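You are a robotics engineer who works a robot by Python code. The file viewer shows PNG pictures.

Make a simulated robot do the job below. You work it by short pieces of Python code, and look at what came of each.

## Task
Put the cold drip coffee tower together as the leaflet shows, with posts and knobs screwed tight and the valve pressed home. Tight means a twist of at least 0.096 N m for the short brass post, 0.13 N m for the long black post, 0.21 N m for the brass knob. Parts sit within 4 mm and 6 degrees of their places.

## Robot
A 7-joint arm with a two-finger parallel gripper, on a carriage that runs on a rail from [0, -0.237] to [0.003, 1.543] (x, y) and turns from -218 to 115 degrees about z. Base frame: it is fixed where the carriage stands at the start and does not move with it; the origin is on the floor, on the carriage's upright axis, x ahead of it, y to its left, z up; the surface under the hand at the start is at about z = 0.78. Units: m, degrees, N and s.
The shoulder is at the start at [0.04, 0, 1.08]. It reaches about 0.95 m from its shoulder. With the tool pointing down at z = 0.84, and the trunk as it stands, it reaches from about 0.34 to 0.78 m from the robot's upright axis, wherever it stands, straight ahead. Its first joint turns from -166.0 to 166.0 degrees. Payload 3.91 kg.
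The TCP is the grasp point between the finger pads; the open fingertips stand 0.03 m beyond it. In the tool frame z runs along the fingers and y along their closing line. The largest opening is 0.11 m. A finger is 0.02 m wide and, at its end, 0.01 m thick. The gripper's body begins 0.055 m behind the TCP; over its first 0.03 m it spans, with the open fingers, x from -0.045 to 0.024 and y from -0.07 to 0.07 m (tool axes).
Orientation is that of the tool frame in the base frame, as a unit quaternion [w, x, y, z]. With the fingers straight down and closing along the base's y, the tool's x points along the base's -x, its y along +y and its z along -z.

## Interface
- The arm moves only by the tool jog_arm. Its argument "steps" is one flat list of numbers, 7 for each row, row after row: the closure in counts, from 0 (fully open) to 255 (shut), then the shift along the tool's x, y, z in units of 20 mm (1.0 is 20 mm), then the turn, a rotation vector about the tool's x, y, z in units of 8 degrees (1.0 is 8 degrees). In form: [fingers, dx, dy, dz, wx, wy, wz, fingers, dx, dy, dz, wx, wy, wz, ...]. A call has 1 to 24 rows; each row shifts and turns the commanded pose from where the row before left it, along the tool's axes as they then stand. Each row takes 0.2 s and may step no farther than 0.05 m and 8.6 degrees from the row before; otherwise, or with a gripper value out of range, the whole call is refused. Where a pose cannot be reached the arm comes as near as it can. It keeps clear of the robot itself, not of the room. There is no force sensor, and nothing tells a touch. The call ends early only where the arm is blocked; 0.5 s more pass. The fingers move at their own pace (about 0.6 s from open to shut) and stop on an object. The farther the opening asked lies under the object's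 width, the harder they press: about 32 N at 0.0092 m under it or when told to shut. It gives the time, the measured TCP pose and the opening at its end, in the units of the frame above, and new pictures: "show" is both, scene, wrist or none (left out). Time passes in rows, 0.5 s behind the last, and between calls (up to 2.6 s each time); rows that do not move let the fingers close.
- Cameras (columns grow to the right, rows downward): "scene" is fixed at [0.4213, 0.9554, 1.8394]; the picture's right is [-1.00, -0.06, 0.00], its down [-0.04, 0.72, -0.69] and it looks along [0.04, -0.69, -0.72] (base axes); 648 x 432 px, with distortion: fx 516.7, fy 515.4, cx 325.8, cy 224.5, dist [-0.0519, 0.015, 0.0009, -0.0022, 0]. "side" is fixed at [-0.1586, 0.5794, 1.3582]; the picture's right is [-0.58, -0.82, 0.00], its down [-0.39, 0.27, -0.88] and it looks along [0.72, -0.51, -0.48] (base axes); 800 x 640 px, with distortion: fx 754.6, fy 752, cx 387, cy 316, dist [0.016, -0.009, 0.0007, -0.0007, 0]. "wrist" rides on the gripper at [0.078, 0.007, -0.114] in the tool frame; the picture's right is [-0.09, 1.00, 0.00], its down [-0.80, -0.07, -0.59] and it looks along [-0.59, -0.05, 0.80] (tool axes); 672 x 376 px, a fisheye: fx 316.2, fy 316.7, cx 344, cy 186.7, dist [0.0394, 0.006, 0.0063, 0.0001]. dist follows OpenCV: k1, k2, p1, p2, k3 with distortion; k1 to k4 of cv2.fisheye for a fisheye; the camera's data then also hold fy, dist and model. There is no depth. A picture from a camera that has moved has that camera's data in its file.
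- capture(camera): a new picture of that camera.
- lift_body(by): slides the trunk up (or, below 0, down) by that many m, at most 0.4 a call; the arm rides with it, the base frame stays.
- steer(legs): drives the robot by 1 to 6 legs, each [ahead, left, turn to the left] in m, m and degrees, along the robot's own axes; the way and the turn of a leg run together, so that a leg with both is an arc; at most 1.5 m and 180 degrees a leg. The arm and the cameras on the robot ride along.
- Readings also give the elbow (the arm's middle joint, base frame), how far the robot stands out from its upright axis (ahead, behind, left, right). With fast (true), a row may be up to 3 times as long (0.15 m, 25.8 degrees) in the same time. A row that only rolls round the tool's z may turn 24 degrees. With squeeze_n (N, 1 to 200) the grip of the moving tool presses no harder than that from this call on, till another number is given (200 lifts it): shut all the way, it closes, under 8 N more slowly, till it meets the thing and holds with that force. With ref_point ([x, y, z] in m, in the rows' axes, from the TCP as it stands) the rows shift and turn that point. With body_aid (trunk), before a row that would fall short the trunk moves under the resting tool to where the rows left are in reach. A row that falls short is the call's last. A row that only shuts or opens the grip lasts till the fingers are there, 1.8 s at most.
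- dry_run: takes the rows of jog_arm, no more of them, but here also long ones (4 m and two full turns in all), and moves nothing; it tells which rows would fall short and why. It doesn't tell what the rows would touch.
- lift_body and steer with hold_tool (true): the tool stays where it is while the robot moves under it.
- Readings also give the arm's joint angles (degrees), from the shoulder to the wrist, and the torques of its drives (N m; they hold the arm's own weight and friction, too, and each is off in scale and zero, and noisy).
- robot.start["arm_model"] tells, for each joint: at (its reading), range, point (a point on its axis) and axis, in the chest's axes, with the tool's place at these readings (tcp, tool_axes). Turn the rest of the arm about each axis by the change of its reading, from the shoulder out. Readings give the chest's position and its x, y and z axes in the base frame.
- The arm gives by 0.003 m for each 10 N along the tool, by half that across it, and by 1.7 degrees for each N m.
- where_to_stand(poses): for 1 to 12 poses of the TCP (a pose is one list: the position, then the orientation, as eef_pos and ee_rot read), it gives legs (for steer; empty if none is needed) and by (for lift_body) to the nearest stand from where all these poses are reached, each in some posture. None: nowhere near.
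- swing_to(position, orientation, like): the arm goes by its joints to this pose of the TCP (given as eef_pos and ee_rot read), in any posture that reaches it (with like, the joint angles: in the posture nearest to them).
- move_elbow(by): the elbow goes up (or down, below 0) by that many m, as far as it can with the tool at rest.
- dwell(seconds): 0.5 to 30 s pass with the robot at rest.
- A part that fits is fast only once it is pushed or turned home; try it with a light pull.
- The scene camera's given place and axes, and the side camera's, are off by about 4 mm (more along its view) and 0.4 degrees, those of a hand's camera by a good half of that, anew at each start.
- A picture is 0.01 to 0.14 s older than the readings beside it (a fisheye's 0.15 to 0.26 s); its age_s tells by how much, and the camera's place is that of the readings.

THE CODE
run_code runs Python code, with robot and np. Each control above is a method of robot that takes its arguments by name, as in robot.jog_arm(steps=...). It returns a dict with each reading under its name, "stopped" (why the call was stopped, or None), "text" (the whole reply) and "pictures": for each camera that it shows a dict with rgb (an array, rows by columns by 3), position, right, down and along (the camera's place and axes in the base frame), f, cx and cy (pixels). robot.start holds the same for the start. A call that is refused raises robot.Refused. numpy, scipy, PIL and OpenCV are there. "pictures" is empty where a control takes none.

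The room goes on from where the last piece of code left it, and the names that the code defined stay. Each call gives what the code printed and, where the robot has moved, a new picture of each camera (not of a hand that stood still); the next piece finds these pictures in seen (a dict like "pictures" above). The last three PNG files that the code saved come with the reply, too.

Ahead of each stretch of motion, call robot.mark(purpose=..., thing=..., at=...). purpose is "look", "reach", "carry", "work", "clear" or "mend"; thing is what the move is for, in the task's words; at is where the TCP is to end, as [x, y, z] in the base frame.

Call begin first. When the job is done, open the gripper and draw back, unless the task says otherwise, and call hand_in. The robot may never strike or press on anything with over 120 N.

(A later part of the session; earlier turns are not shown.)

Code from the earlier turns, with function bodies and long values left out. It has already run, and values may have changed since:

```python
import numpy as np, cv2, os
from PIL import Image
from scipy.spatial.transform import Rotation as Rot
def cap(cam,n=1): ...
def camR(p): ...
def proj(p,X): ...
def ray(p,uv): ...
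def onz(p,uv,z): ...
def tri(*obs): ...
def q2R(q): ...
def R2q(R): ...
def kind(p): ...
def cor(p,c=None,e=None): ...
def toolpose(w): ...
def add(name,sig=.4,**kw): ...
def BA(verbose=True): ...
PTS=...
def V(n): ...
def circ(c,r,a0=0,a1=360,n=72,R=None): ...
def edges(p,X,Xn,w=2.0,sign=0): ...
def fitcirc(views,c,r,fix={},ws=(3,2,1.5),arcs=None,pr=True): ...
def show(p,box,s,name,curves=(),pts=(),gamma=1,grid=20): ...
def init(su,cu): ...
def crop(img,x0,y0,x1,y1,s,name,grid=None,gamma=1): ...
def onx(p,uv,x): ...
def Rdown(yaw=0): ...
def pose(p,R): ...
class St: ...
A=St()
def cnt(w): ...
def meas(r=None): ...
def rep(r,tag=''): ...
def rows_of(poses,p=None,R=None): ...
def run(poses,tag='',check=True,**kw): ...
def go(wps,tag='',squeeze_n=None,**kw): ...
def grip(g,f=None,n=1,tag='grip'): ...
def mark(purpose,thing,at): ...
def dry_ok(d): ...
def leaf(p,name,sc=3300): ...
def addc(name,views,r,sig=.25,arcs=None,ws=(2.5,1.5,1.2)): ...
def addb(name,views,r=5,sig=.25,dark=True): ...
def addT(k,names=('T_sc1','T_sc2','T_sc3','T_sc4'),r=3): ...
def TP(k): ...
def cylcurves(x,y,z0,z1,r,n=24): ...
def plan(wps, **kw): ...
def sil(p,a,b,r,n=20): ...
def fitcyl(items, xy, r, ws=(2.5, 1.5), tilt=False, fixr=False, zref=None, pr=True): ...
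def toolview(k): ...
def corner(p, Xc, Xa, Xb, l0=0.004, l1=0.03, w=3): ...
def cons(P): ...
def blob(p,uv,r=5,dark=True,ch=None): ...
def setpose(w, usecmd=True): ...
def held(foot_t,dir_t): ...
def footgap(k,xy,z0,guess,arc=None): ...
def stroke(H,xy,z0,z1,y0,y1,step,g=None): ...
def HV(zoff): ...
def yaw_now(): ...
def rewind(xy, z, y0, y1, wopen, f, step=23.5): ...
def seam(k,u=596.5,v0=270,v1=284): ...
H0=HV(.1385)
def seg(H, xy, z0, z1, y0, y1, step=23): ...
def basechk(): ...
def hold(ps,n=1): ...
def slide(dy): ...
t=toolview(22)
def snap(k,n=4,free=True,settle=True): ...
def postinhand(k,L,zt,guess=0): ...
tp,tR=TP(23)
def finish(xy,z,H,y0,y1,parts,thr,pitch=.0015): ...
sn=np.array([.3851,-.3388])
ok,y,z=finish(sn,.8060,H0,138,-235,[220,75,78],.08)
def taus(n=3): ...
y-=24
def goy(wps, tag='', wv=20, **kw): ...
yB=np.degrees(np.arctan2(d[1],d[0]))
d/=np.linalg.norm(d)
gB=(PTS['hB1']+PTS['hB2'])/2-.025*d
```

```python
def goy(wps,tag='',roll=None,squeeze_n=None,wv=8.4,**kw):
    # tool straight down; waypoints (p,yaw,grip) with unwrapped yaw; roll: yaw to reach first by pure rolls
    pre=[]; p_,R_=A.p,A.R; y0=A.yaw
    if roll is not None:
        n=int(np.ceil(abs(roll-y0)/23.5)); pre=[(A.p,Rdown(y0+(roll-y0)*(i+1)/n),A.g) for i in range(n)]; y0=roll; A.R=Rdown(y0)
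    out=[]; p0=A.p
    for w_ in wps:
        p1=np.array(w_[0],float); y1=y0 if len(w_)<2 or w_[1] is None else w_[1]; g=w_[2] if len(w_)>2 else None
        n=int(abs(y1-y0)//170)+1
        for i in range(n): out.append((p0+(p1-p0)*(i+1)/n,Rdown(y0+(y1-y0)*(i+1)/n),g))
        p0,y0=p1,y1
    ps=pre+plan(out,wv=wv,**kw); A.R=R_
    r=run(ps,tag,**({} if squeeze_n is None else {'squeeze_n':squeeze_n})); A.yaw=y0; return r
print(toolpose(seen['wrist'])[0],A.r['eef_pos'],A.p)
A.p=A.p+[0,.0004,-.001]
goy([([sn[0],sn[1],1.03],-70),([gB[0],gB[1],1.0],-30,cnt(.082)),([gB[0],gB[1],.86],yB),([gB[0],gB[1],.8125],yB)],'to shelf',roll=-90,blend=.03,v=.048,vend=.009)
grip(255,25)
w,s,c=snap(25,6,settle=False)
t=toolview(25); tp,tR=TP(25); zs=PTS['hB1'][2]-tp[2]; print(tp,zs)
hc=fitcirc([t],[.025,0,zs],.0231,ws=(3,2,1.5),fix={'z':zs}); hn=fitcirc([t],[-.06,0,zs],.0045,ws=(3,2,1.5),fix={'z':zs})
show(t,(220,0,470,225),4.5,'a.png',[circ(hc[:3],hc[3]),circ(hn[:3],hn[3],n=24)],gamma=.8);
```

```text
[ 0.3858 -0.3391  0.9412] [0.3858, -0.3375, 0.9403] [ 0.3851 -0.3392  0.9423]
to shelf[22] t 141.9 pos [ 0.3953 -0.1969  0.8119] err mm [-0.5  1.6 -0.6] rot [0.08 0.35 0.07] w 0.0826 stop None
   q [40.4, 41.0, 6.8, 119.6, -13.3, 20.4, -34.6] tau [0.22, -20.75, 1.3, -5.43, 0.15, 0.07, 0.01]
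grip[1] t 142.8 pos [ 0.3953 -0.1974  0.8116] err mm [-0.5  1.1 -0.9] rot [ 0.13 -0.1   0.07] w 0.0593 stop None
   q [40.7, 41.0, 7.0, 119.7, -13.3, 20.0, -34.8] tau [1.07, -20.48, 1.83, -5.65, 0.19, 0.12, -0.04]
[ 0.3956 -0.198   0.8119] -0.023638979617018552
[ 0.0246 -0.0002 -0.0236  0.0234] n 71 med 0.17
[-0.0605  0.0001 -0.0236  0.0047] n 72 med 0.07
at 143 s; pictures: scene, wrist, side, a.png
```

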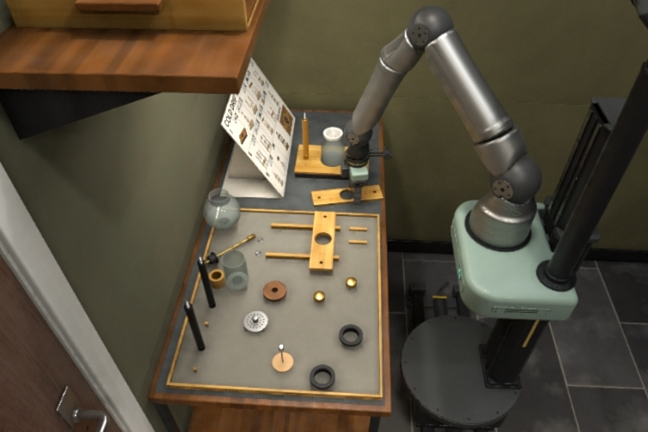

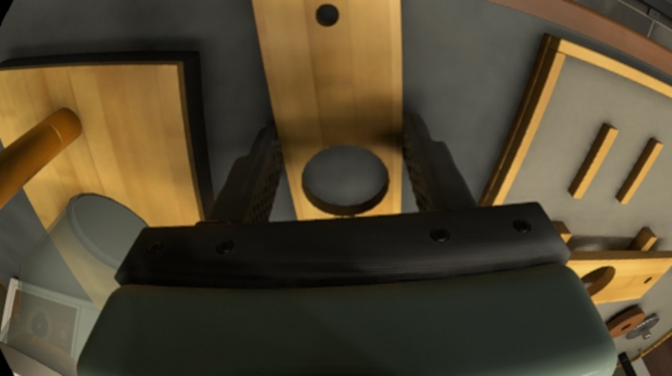

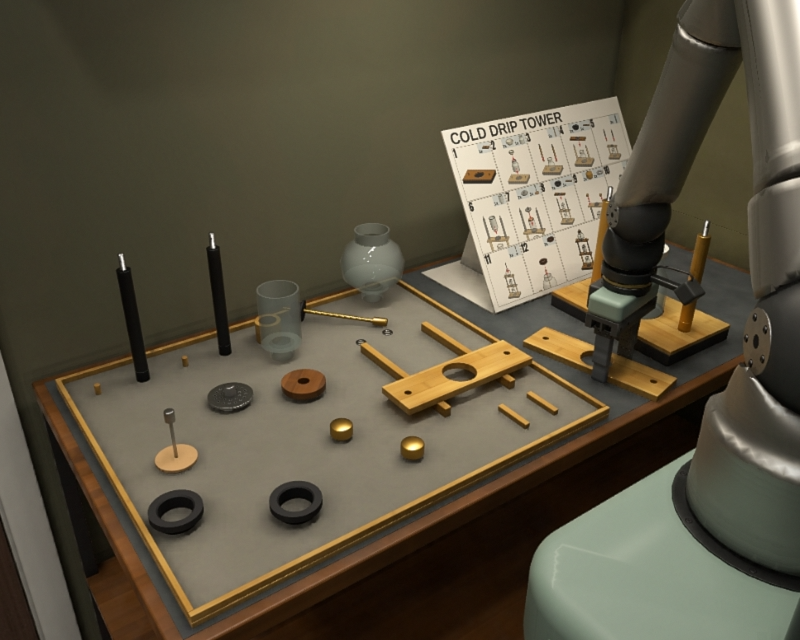

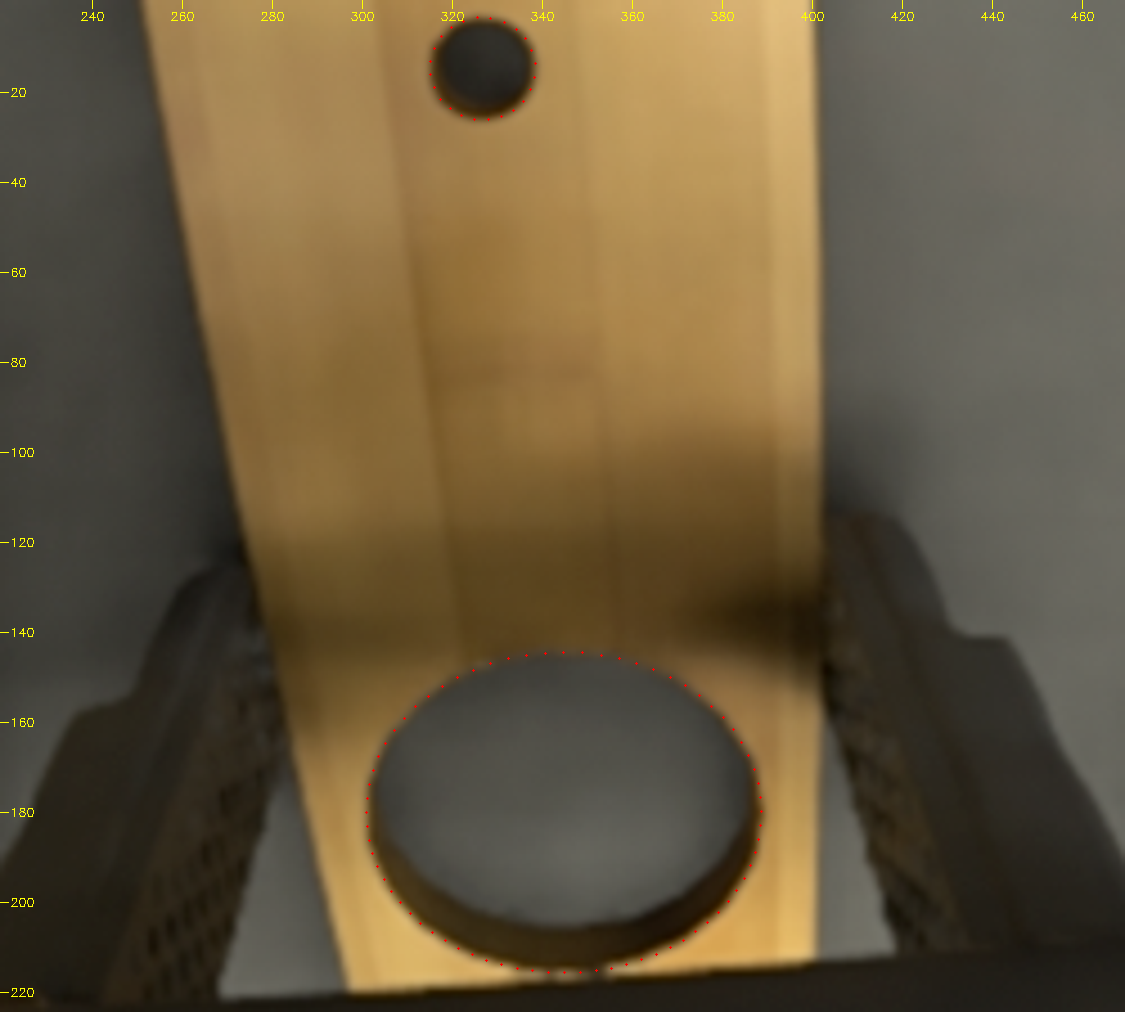

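```python
TOW={}
for n,xy in(('far',(.5557,-.342)),('near',(.3857,-.3393))):
    TOW[n]=fitcyl([(V('S23') if n=='far' else V('S25'),.83,.94),(V('C23') if n=='far' else V('C25'),.83,.94)],xy,.009,fixr=True)
mark('carry','shelf',[.4462,-.3403,.986])
goy([([gB[0]+.01,gB[1],1.035],5),([.4462,-.3406,1.035],-.9),([.4462,-.3406,1.0125],-.9)],'carry shelf',blend=.03,v=.04,vend=.008)
w,s,c=snap(26,6)
t=toolview(26); tp,tR=TP(26); print(tp)
hc=fitcirc([t],[.025,0,zs],.0231,ws=(3,2,1.5),fix={'z':zs}); hn=fitcirc([t],[-.06,0,zs],.0045,ws=(3,2,1.5),fix={'z':zs})
tv=lambda X,k:(lambda tp,tR:tp+tR@(np.array(X)*[-1,1,-1]))(*TP(k))
cur=[circ([.3857,-.3393,.9745],.004,n=24),circ([.5557,-.342,.9745],.004,n=24),circ(tv([-.0605,0,zs],26),.0046,n=24),circ(tv([.1096,-.0004,zs],26),.0046,n=24)]
show(w,(295,0,365,50),14,'a.png',cur,gamma=.7,grid=10); show(s,(580,150,740,250),8,'b.png',cur,grid=10,gamma=.8);
```

```text
cyl [ 0.5561 -0.3425  0.009 ] [0. 0.] n 78 med 0.13
cyl [ 0.3821 -0.333   0.009 ] [0. 0.] n 48 med 0.19
carry shelf[14] t 146.0 pos [ 0.4463 -0.342   1.0137] err mm [ 0.1 -1.4  1.2] rot [-0.11  0.    0.33] w 0.0593 stop None
   q [48.8, 33.0, 7.1, 89.6, -4.5, 57.6, -39.9] tau [0.06, -22.7, 1.45, -10.78, 0.19, 0.04, 0.03]
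settled [ 0.4463 -0.3417  1.0137] err [ 0.1 -1.1  1.2] [-0.11  0.    0.33] w 0.0593 tau [0.6, -23.27, 1.51, -11.16, 0.19, 0.15, -0.01]
[ 0.4462 -0.3415  1.0127]
[ 0.0245 -0.0001 -0.0236  0.0235] n 66 med 0.16
[-0.0605  0.0001 -0.0236  0.0047] n 72 med 0.13
at 146 s; pictures: scene, wrist, side, a.png, b.png
```

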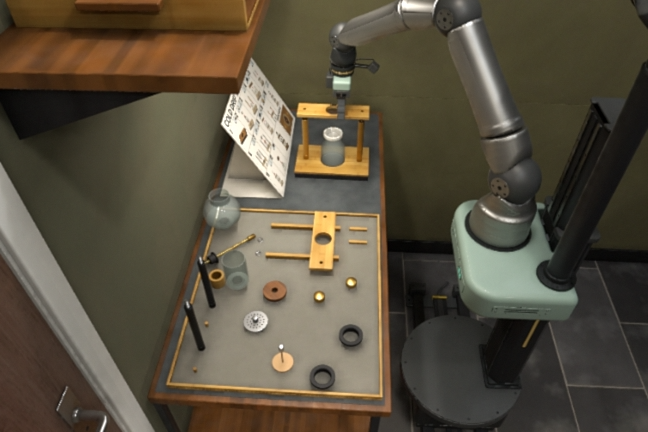

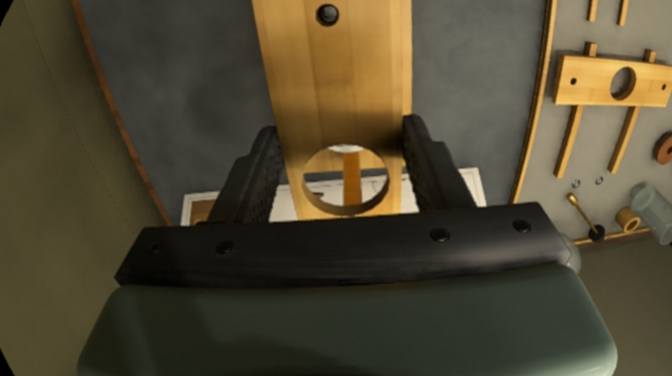

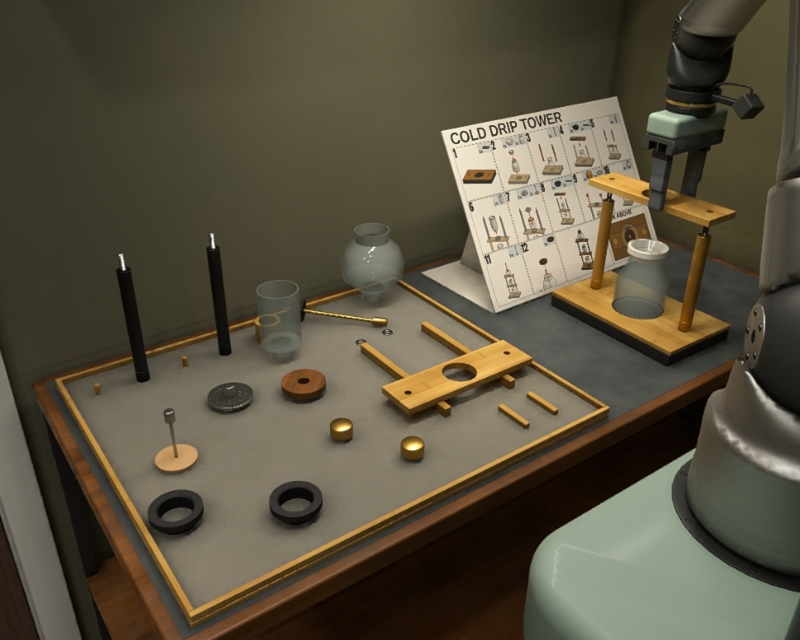

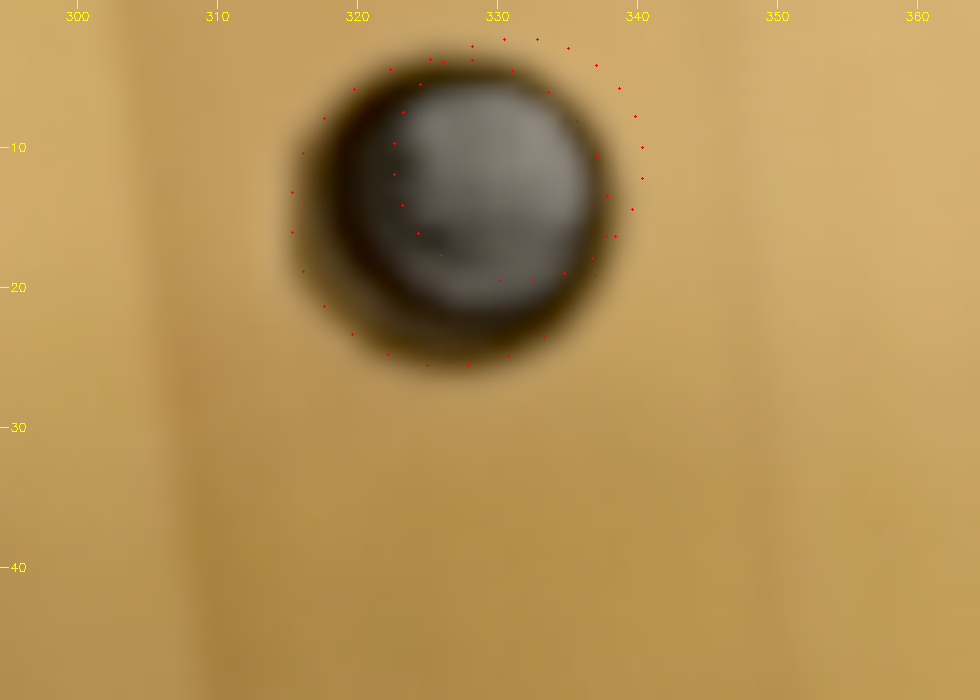

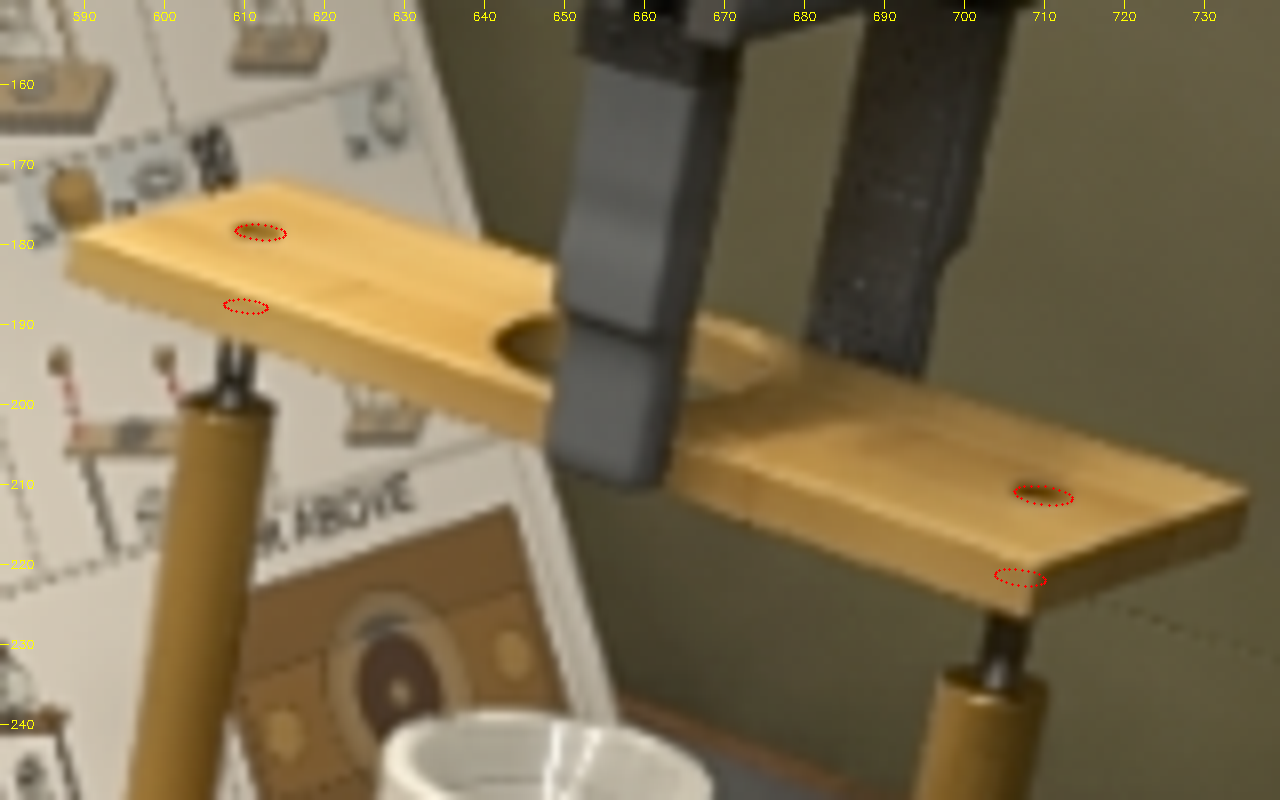

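```python
xs=fitcirc([w],[.3865,-.3398,.9745],.0035,fix={'z':.9745,'r':.0036},arcs=[(-110,30)],ws=(1.5,1.2))
xf=fitcyl([(w,.845,.905)],[.5557,-.342],.009,fixr=False)
def fity(p,x,y,z0,z1,r=.009):
    X,ax=sil(p,[x,y,z0],[x,y,z1],r); e,nr,ok=edges(p,X,X+ax*1e-3,2.5); d=(e-proj(p,X)); n=len(X)//2
    return np.round(np.median(d[:n][ok[:n]],0),2),np.round(np.median(d[n:][ok[n:]],0),2)
print('wrist far',fity(w,.5557,-.342,.845,.905),proj(w,[[.5557,-.342,.88],[.5557,-.341,.88]]))
print('side far',fity(s,.5557,-.342,.90,.95),'near',fity(s,.3857,-.3393,.90,.95))
print('scene far',fity(c,.5557,-.342,.83,.92),'near',fity(c,.3857,-.3393,.83,.92))
for X in([-.0605,0,zs],[.1096,-.0004,zs]):
    Xw=tv(X,26); print(Xw,'side',np.round(np.array(blob(s,proj(s,Xw)[0],5))-proj(s,Xw)[0],2),'scene',np.round(np.array(blob(c,proj(c,Xw)[0],3))-proj(c,Xw)[0],2))
show(w,(295,135,400,220),10,'a.png',[circ([.5557,-.342,z_],.009,n=24) for z_ in(.85,.9)],gamma=.8,grid=10)
show(w,(310,0,345,30),24,'b.png',[circ(xs[:3],.0036,n=24),circ(xs[:3],.004,n=24)],gamma=.6,grid=10);
```

```text
[ 0.3867 -0.3407  0.9745  0.0036] n 70 med 0.11
code22:18: RuntimeWarning: invalid value encountered in sqrt
  k=r/D; return np.vstack([C+r*(sg*nn*np.sqrt(1-k*k)-d*k) for sg in(1,-1)]),ax
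cyl [ 0.7411 -0.3367  0.0041] [0. 0.] n 17 med 0.05
wrist far (array([-1.75,  0.14]), array([-1.,  0.])) [[353.3085 186.5996]
 [354.3376 186.5154]]
side far (array([0.12, 0.02]), array([-0.22, -0.03])) near (array([-0.16, -0.04]), array([-0.09, -0.02]))
scene far (array([-0.17,  0.01]), array([-0.44,  0.01])) near (array([-0.24, -0.01]), array([0.12, 0.01]))
[ 0.3857 -0.3408  0.9891] side [-0.45 -0.45] scene [0.12 0.  ]
[ 0.5558 -0.3432  0.989 ] side [-0.42 -0.08] scene [0.07 0.24]
at 146 s; pictures: a.png, b.png
```

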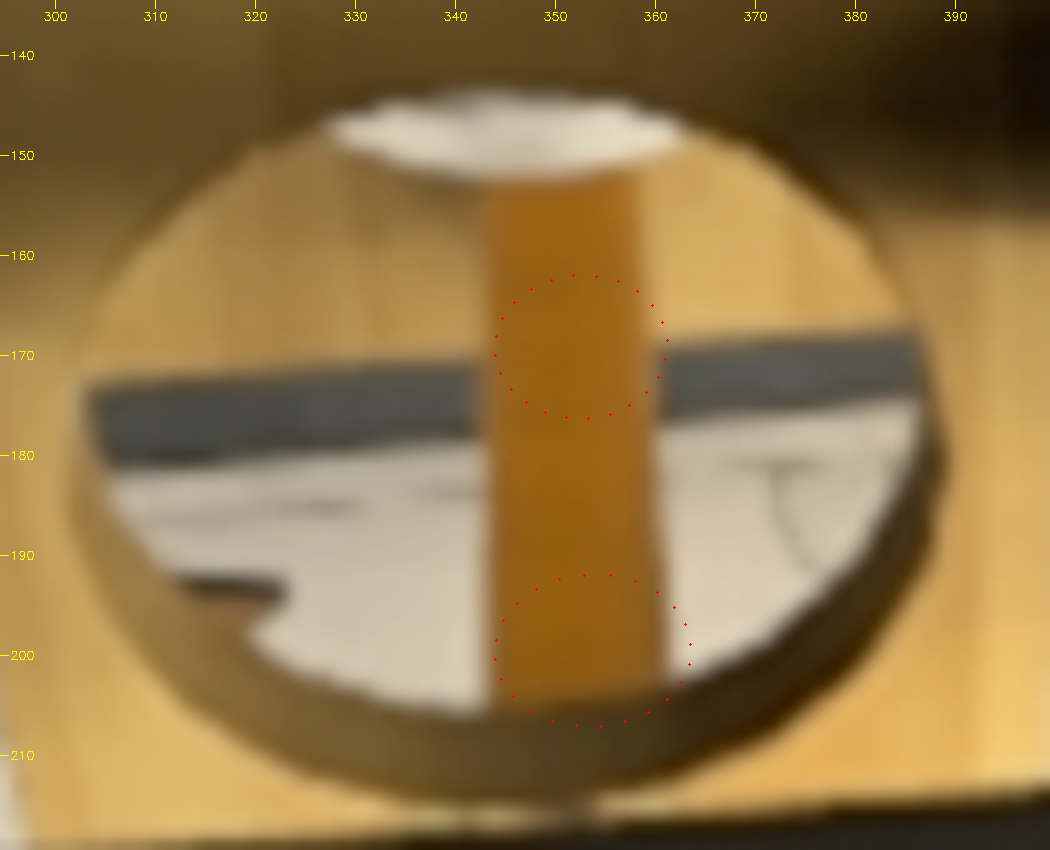

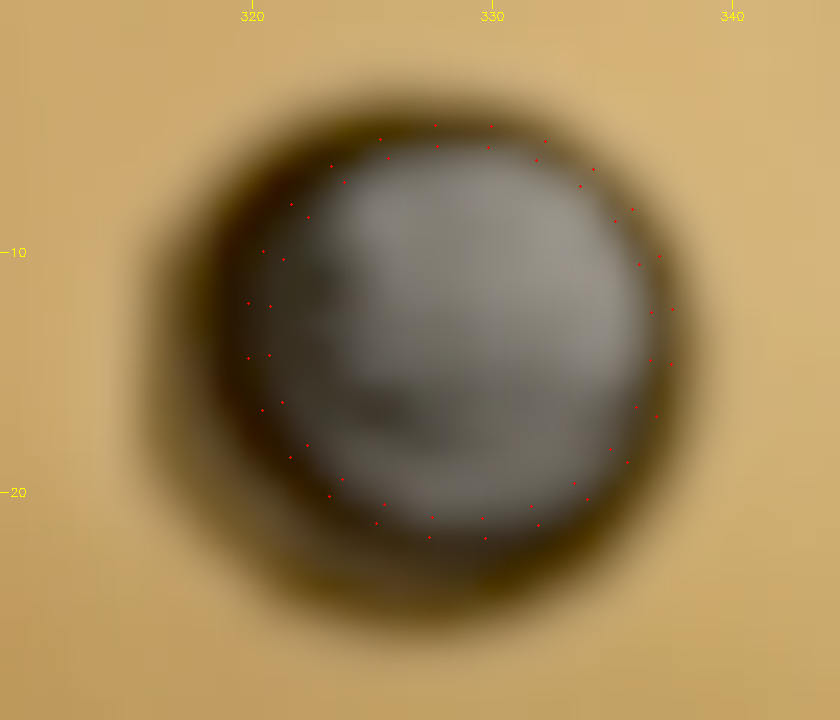

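```python
p=A.p+[.0006,.0001,0]
r=goy([([p[0],p[1],1.009],),([p[0],p[1],1.0025],)],'enter studs',v=.003,blend=.001)
s=cor(cap('side',3)); show(s,(580,150,740,250),7,'a.png',grid=10,gamma=.8);
```

```text
enter studs[4] t 147.7 pos [ 0.4478 -0.3404  1.0008] err mm [ 1.   0.1 -1.7] rot [-0.11  0.    0.33] w 0.0593 stop None
   q [48.6, 33.8, 7.0, 90.0, -4.6, 56.4, -39.7] tau [0.56, -23.09, 1.52, -10.42, 0.19, 0.04, -0.03]
at 148 s; pictures: scene, wrist, side, a.png
```

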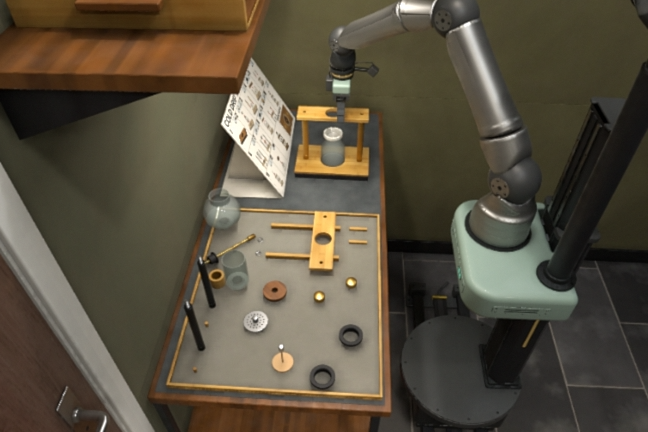

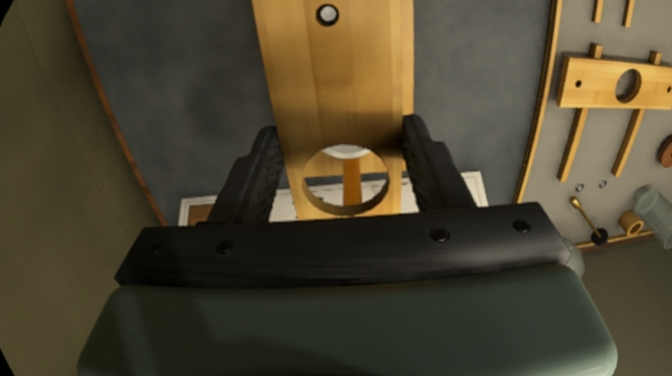

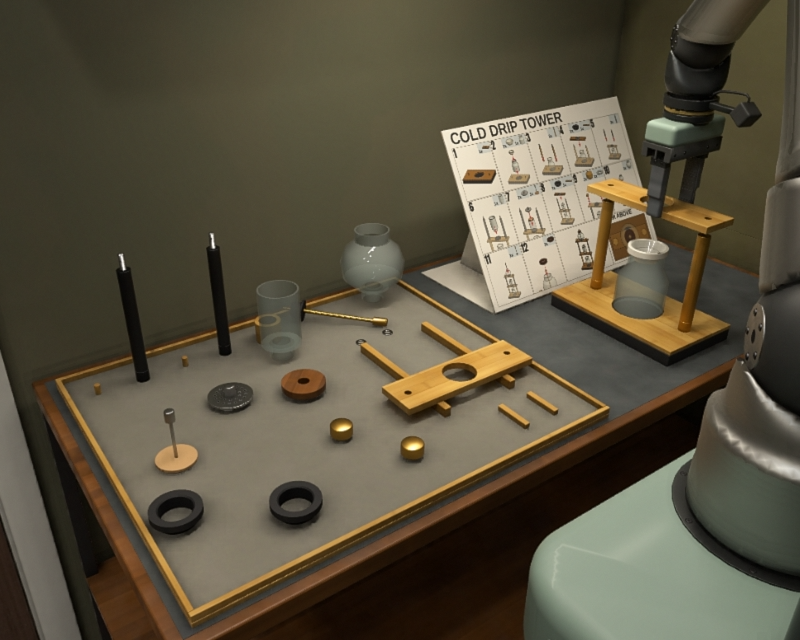

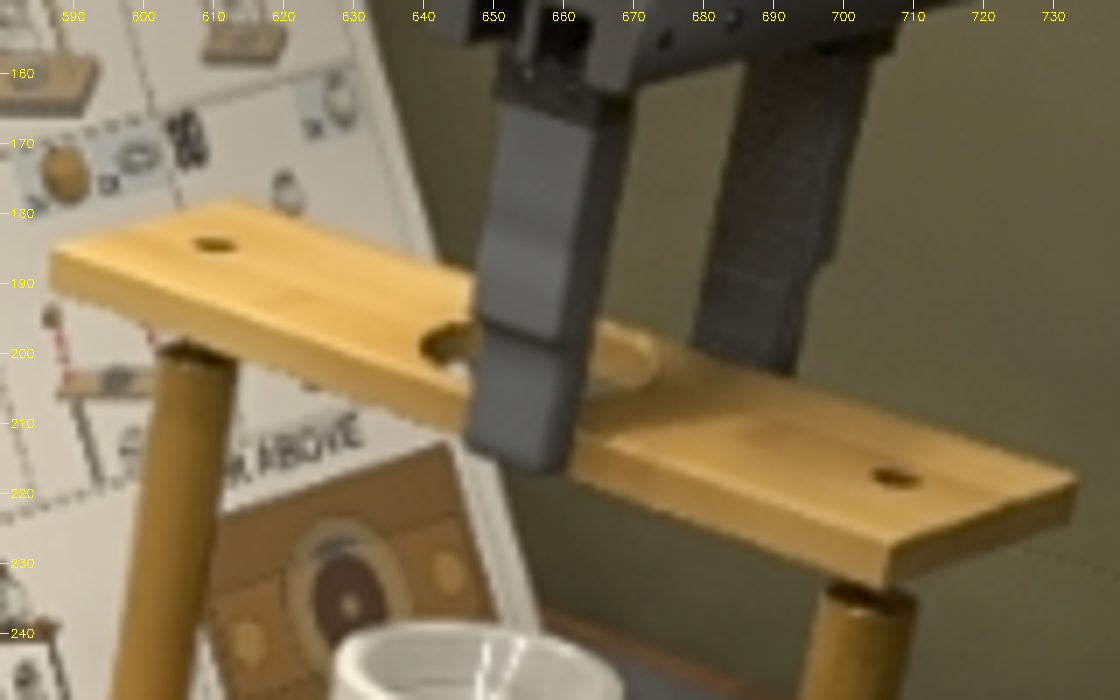

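```python
r=goy([([p[0],p[1],.986],)],'seat shelf',v=.006,vend=.003)
s=cor(cap('side',6))
show(s,(580,150,740,250),7,'a.png',[circ([.3857,-.3393,z_],r_,n=24) for z_,r_ in((.9624,.0046),(.9745,.004))]+[circ([.5557,-.342,z_],r_,n=24) for z_,r_ in((.9624,.0046),(.9745,.004))],grid=10,gamma=.8)
R1=PTS['ring1']; print(R1,PTS['ring2'])
cur=[circ([R1[0],R1[1],z_],r_,n=60) for z_,r_ in((R1[2],.028),(R1[2],.018),(R1[2]-.008,.028),(.786,.0225))]
a=show(s,(260,470,330,535),10,None,cur,grid=10,gamma=.5); b=show(V('W6'),(450,90,560,205),5.65,None,cur,grid=10,gamma=.5)
Image.fromarray(np.hstack([a[:649],b[:649]])).save('b.png')
```

```text
seat shelf[4] t 148.8 pos [ 0.4461 -0.3397  0.9874] err mm [-0.7  0.8  1.4] rot [-0.11  0.    0.33] w 0.0593 stop None
   q [48.5, 34.9, 6.8, 90.8, -4.7, 54.5, -39.6] tau [0.81, -20.89, 1.15, -8.31, 0.16, 0.02, -0.07]
[0.3979 0.3052 0.8034] [0.4572 0.414  0.8037]
at 149 s; pictures: scene, wrist, side, a.png, b.png
```

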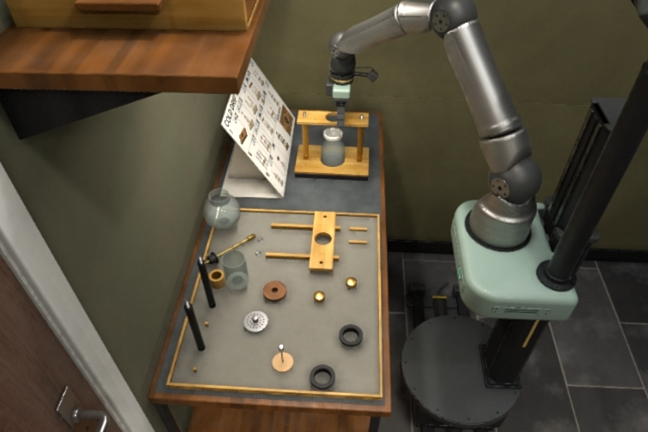

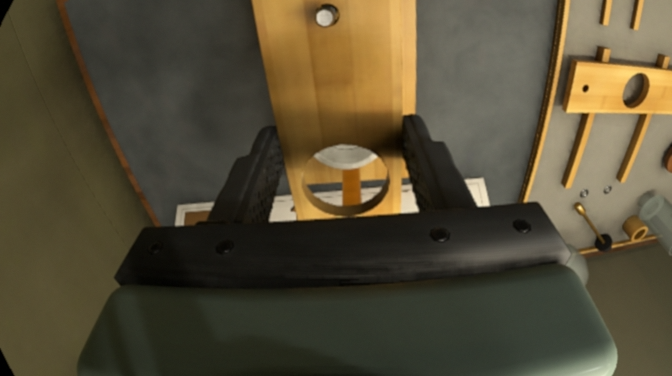

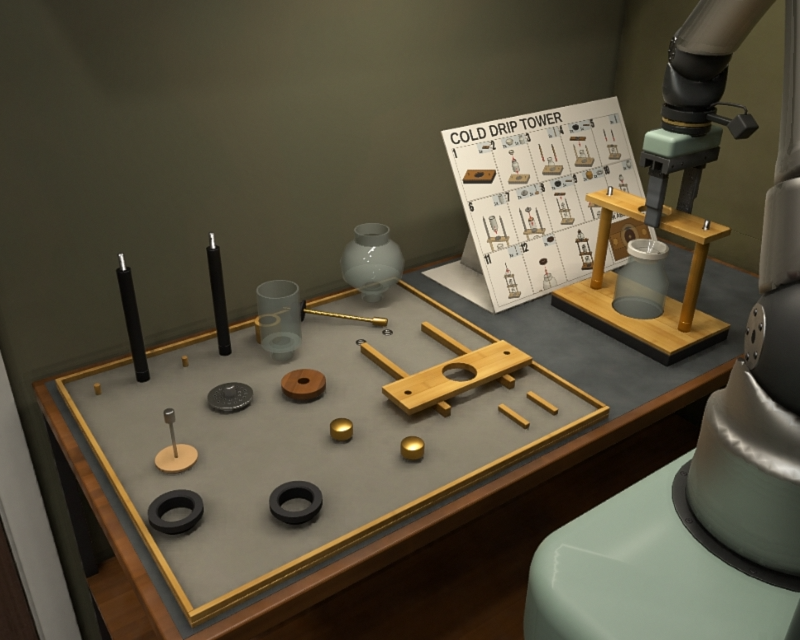

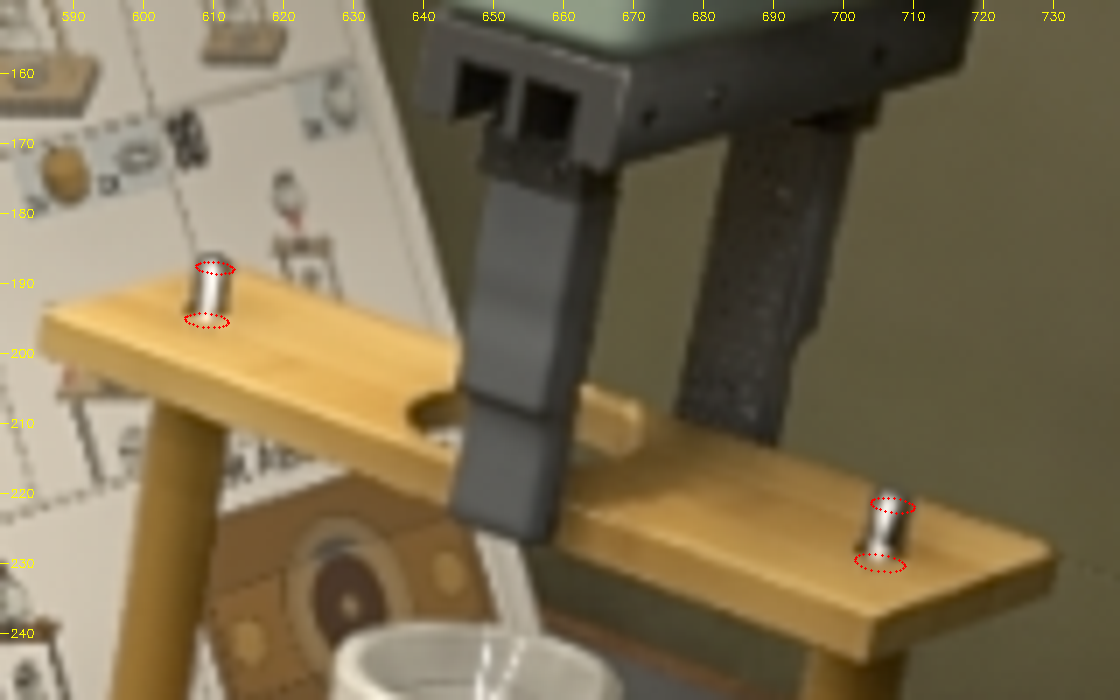

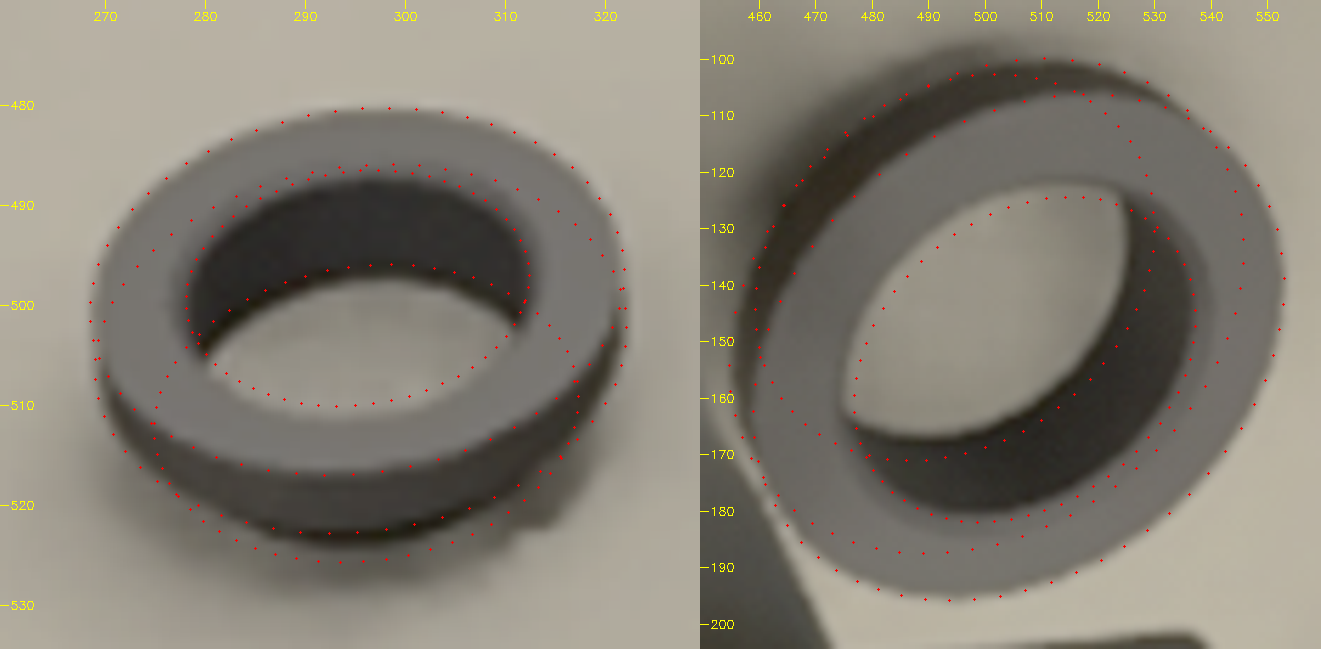

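```python
mark('clear','shelf',[.4468,-.3405,1.03])
run([(A.p,A.R,cnt(.078))],'open')
mark('reach','ring',[R1[0],R1[1],.827])
goy([([.4468,-.3405,1.035],),([.41,.20,.93],0),([R1[0],R1[1],.89],),([R1[0],R1[1],.8272],)],'to ring',blend=.035,v=.048,vend=.009)
grip(255,25)
w,s,c=snap(27,4,settle=False)
t=toolview(27); tp,tR=TP(27); print(tp)
rg=fitcirc([t],[0,0,R1[2]-tp[2]],.028,ws=(3,2,1.5),fix={'r':.0279})
rg2=fitcirc([t],[0,0,R1[2]-tp[2]],.028,ws=(3,2,1.5),fix={'z':R1[2]-tp[2]})
show(t,(250,60,430,225),5,'a.png',[circ(rg2[:3],rg2[3])],gamma=.6);
```

```text
open[1] t 149.4 pos [ 0.4465 -0.3396  0.9837] err mm [-0.3  0.9 -2.3] rot [ 0.11 -0.   -0.02] w 0.0775 stop None
   q [48.4, 35.0, 6.7, 91.0, -4.7, 54.3, -39.3] tau [0.55, -23.56, 1.7, -10.75, 0.17, 0.19, -0.06]
to ring[20] t 153.8 pos [0.3959 0.3058 0.8269] err mm [-2.   0.6 -0.3] rot [ 0.11 -0.11  0.11] w 0.0775 stop None
   q [-25.6, 39.7, 12.1, 118.9, -19.8, 23.2, 53.2] tau [0.22, -20.61, 1.84, -5.78, 0.14, 0.04, 0.01]
grip[1] t 154.9 pos [0.3978 0.3052 0.8271] err mm [-0.1  0.  -0.1] rot [ 0.11 -0.11  0.11] w 0.0534 stop None
   q [-25.5, 39.7, 12.1, 118.9, -19.8, 23.1, 53.1] tau [0.39, -20.37, 1.96, -5.72, 0.18, 0.13, -0.03]
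[0.3976 0.3047 0.827 ]
[ 0.0003 -0.0002 -0.0235  0.0279] n 59 med 0.15
[-0.0005 -0.0002 -0.0236  0.0286] n 54 med 0.45
at 155 s; pictures: scene, wrist, side, a.png
```

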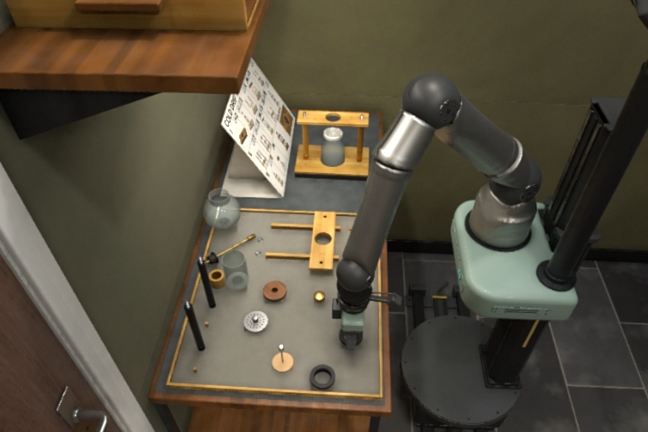

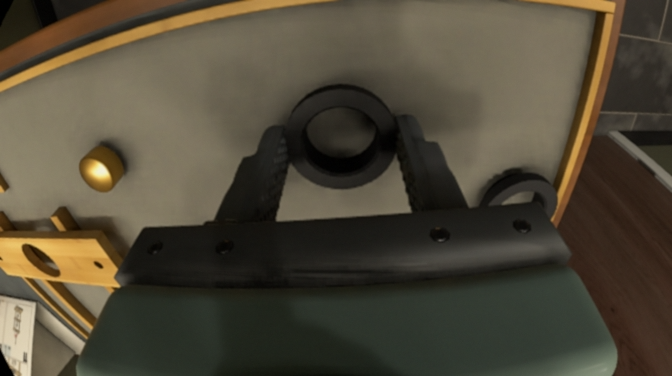

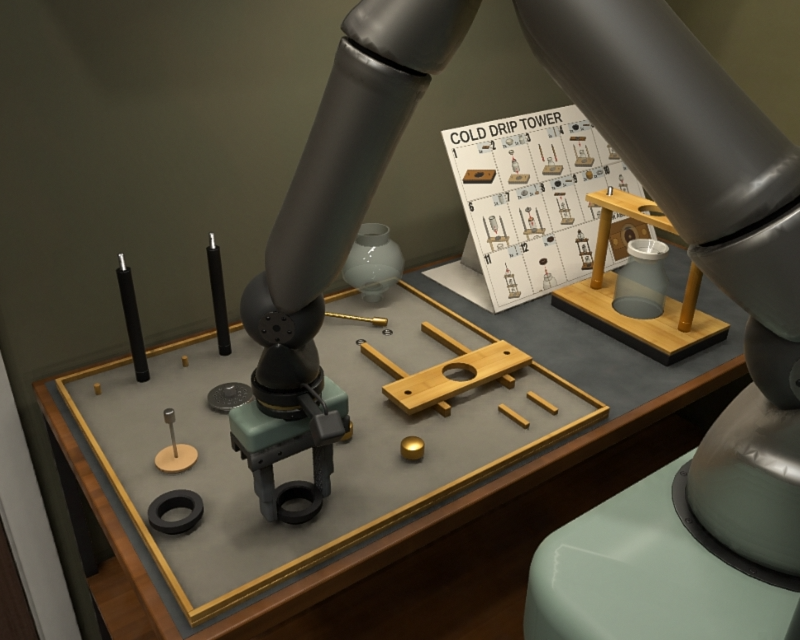

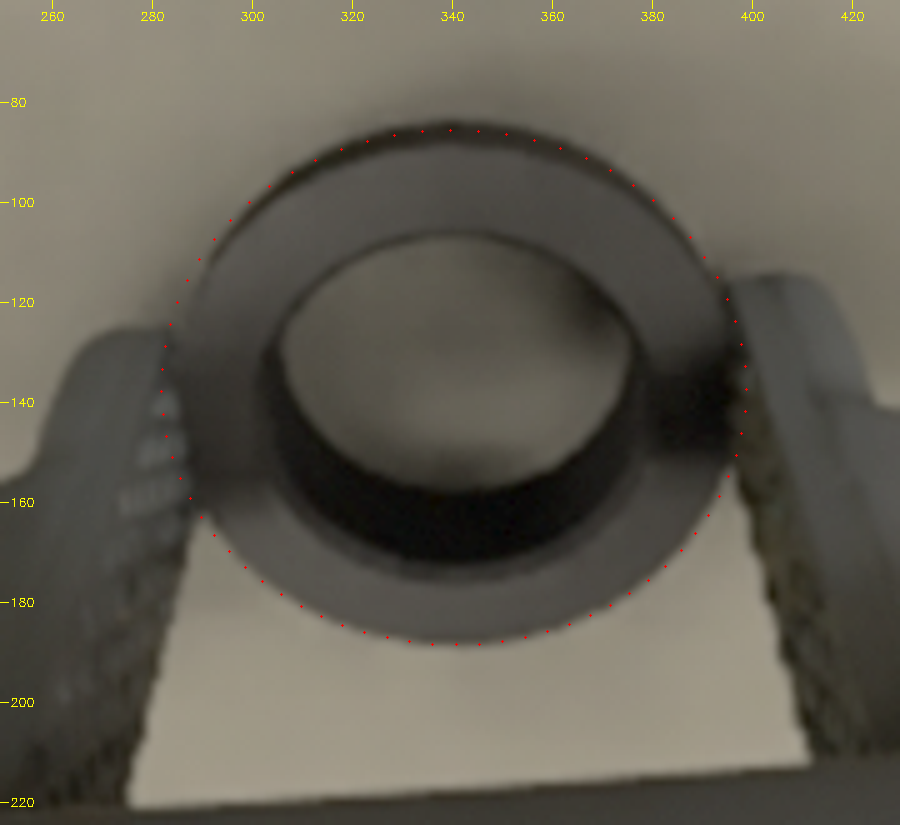

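```python
mark('carry','ring',[.4711,-.3407,.995])
goy([([R1[0],R1[1],.89],),([.46,-.20,1.06],),([.4711,-.3407,1.065],),([.4711,-.3407,1.03],)],'carry ring',blend=.03,v=.048,vend=.012)
w,s,c=snap(28,4)
t=toolview(28); tp,tR=TP(28); print(tp)
rg=fitcirc([t],[0,0,-.0235],.028,ws=(2,1.5),fix={'r':.0279,'z':-.0235},arcs=[(-70,70)])
h=fitcirc([w],[.471,-.341,.9635],.0231,ws=(2.5,1.5),fix={'r':.0233,'z':.9635},arcs=[(135,225)])
def shelfy(p,z,x0,x1,yc,half=.03):
    out=[]
    for sg in(1,-1):
        xs=np.linspace(x0,x1,20); X=np.stack([xs,yc+sg*half-np.tan(np.radians(.9))*(xs-.471),0*xs+z],1); e,nr,ok=edges(p,X,X+[1e-3,0,0],3)
        out.append(np.median((onz(p,e,z)-X)[ok,1]))
    return yc+np.mean(out),half+(out[0]-out[1])/2
print(shelfy(w,.9635,.405,.44,-.341))
show(w,(250,20,430,225),5,'a.png',[circ(h[:3],h[3]),circ(tv(rg[:3],28),rg[3])],gamma=.7);
```

```text
carry ring[20] t 159.3 pos [ 0.4712 -0.3395  1.0289] err mm [ 0.1  1.2 -1.1] rot [ 0.11 -0.11  0.11] w 0.0534 stop None
   q [46.6, 34.6, 6.7, 83.9, -4.1, 61.8, -39.2] tau [0.53, -23.41, 1.31, -10.84, 0.17, 0.04, 0.0]
settled [ 0.4713 -0.3394  1.029 ] err [ 0.2  1.3 -1. ] [ 0.11 -0.11  0.11] w 0.0534 tau [0.47, -23.77, 1.51, -11.29, 0.17, 0.14, -0.02]
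[ 0.4713 -0.3398  1.0296]
[ 0.0003 -0.0001 -0.0235  0.0279] n 71 med 0.11
[ 0.4714 -0.3396  0.9635  0.0233] n 72 med 0.19
(np.float64(-0.3398228568332845), np.float64(0.029634789116507895))
at 160 s; pictures: scene, wrist, side, a.png
```

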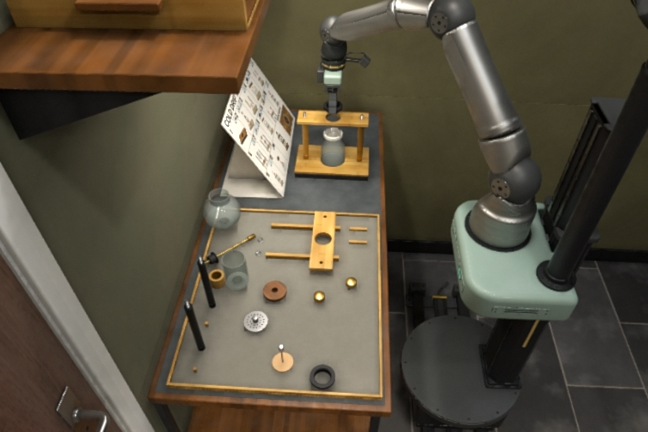

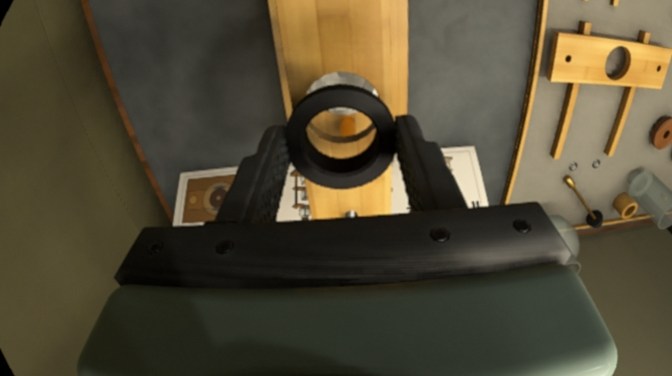

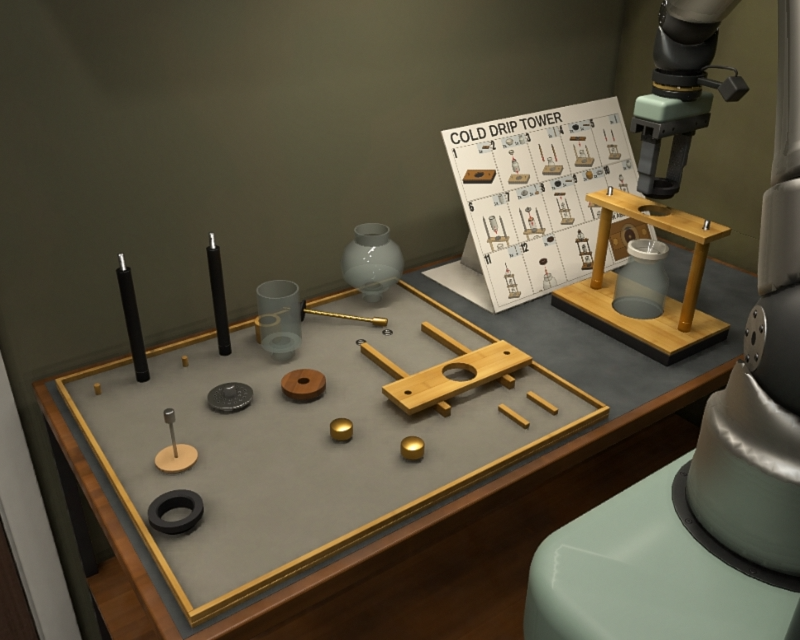

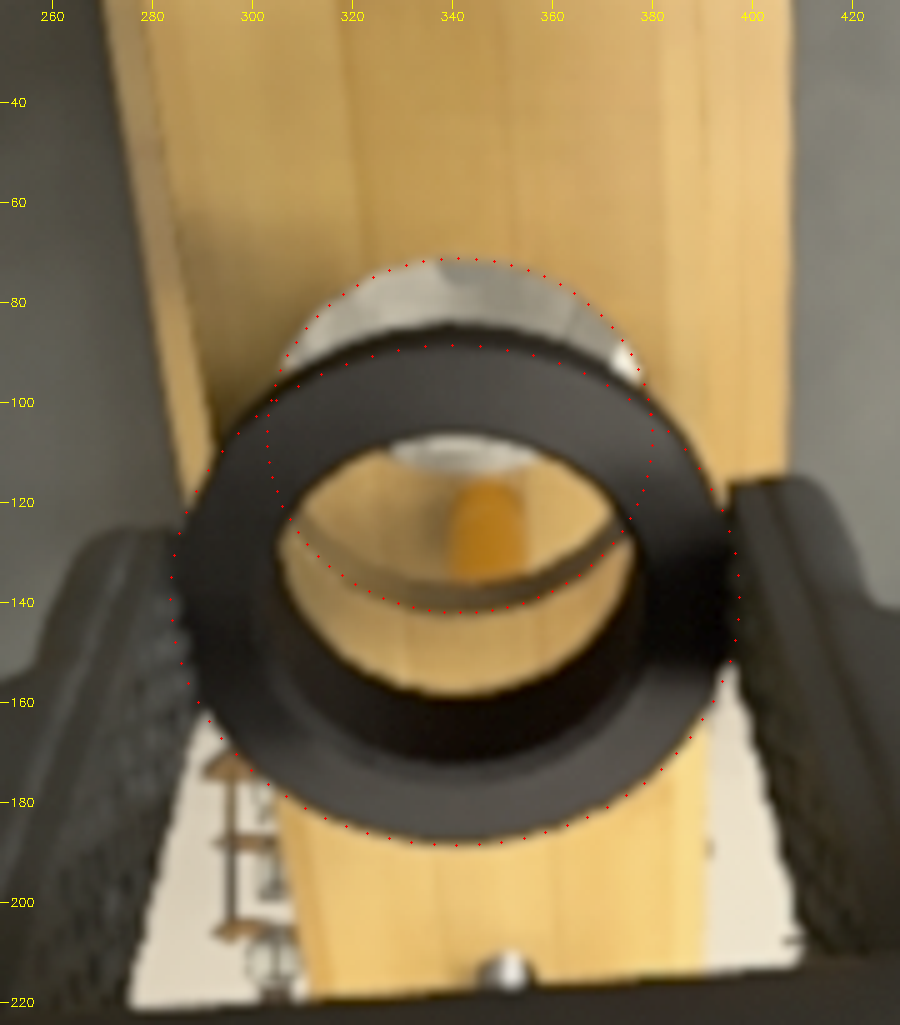

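```python
p=A.p+[-.0002,.0002,0]
goy([([p[0],p[1],1.008],),([p[0],p[1],.9942],)],'seat ring',v=.008,blend=.002,vend=.003)
w,s,c=snap(29,4)
t=toolview(29); tp,tR=TP(29); print(tp)
rg=fitcirc([t],[0,0,-.0235],.028,ws=(2,1.5),fix={'r':.0279,'x':.0003},arcs=[(-70,70)])
show(s,(610,170,700,235),12,'a.png',[circ([.4712,-.3403,z_],.028,n=48) for z_ in(.9635,.9715)],grid=10,gamma=.6);
```

```text
seat ring[6] t 161.2 pos [ 0.4709 -0.3399  0.9959] err mm [-0.   0.6  1.7] rot [ 0.23 -0.11  0.11] w 0.0534 stop None
   q [46.4, 36.7, 6.4, 86.0, -4.3, 57.6, -39.0] tau [0.22, -19.76, 1.0, -7.47, 0.08, -0.1, 0.02]
settled [ 0.471  -0.3399  0.9959] err [0.1 0.6 1.7] [ 0.11 -0.11  0.11] w 0.0534 tau [0.65, -19.74, 1.19, -8.05, 0.12, -0.09, -0.01]
[ 0.4708 -0.3401  0.9953]
[ 0.0003 -0.0001 -0.0235  0.0279] n 72 med 0.09
at 162 s; pictures: scene, wrist, side, a.png
```

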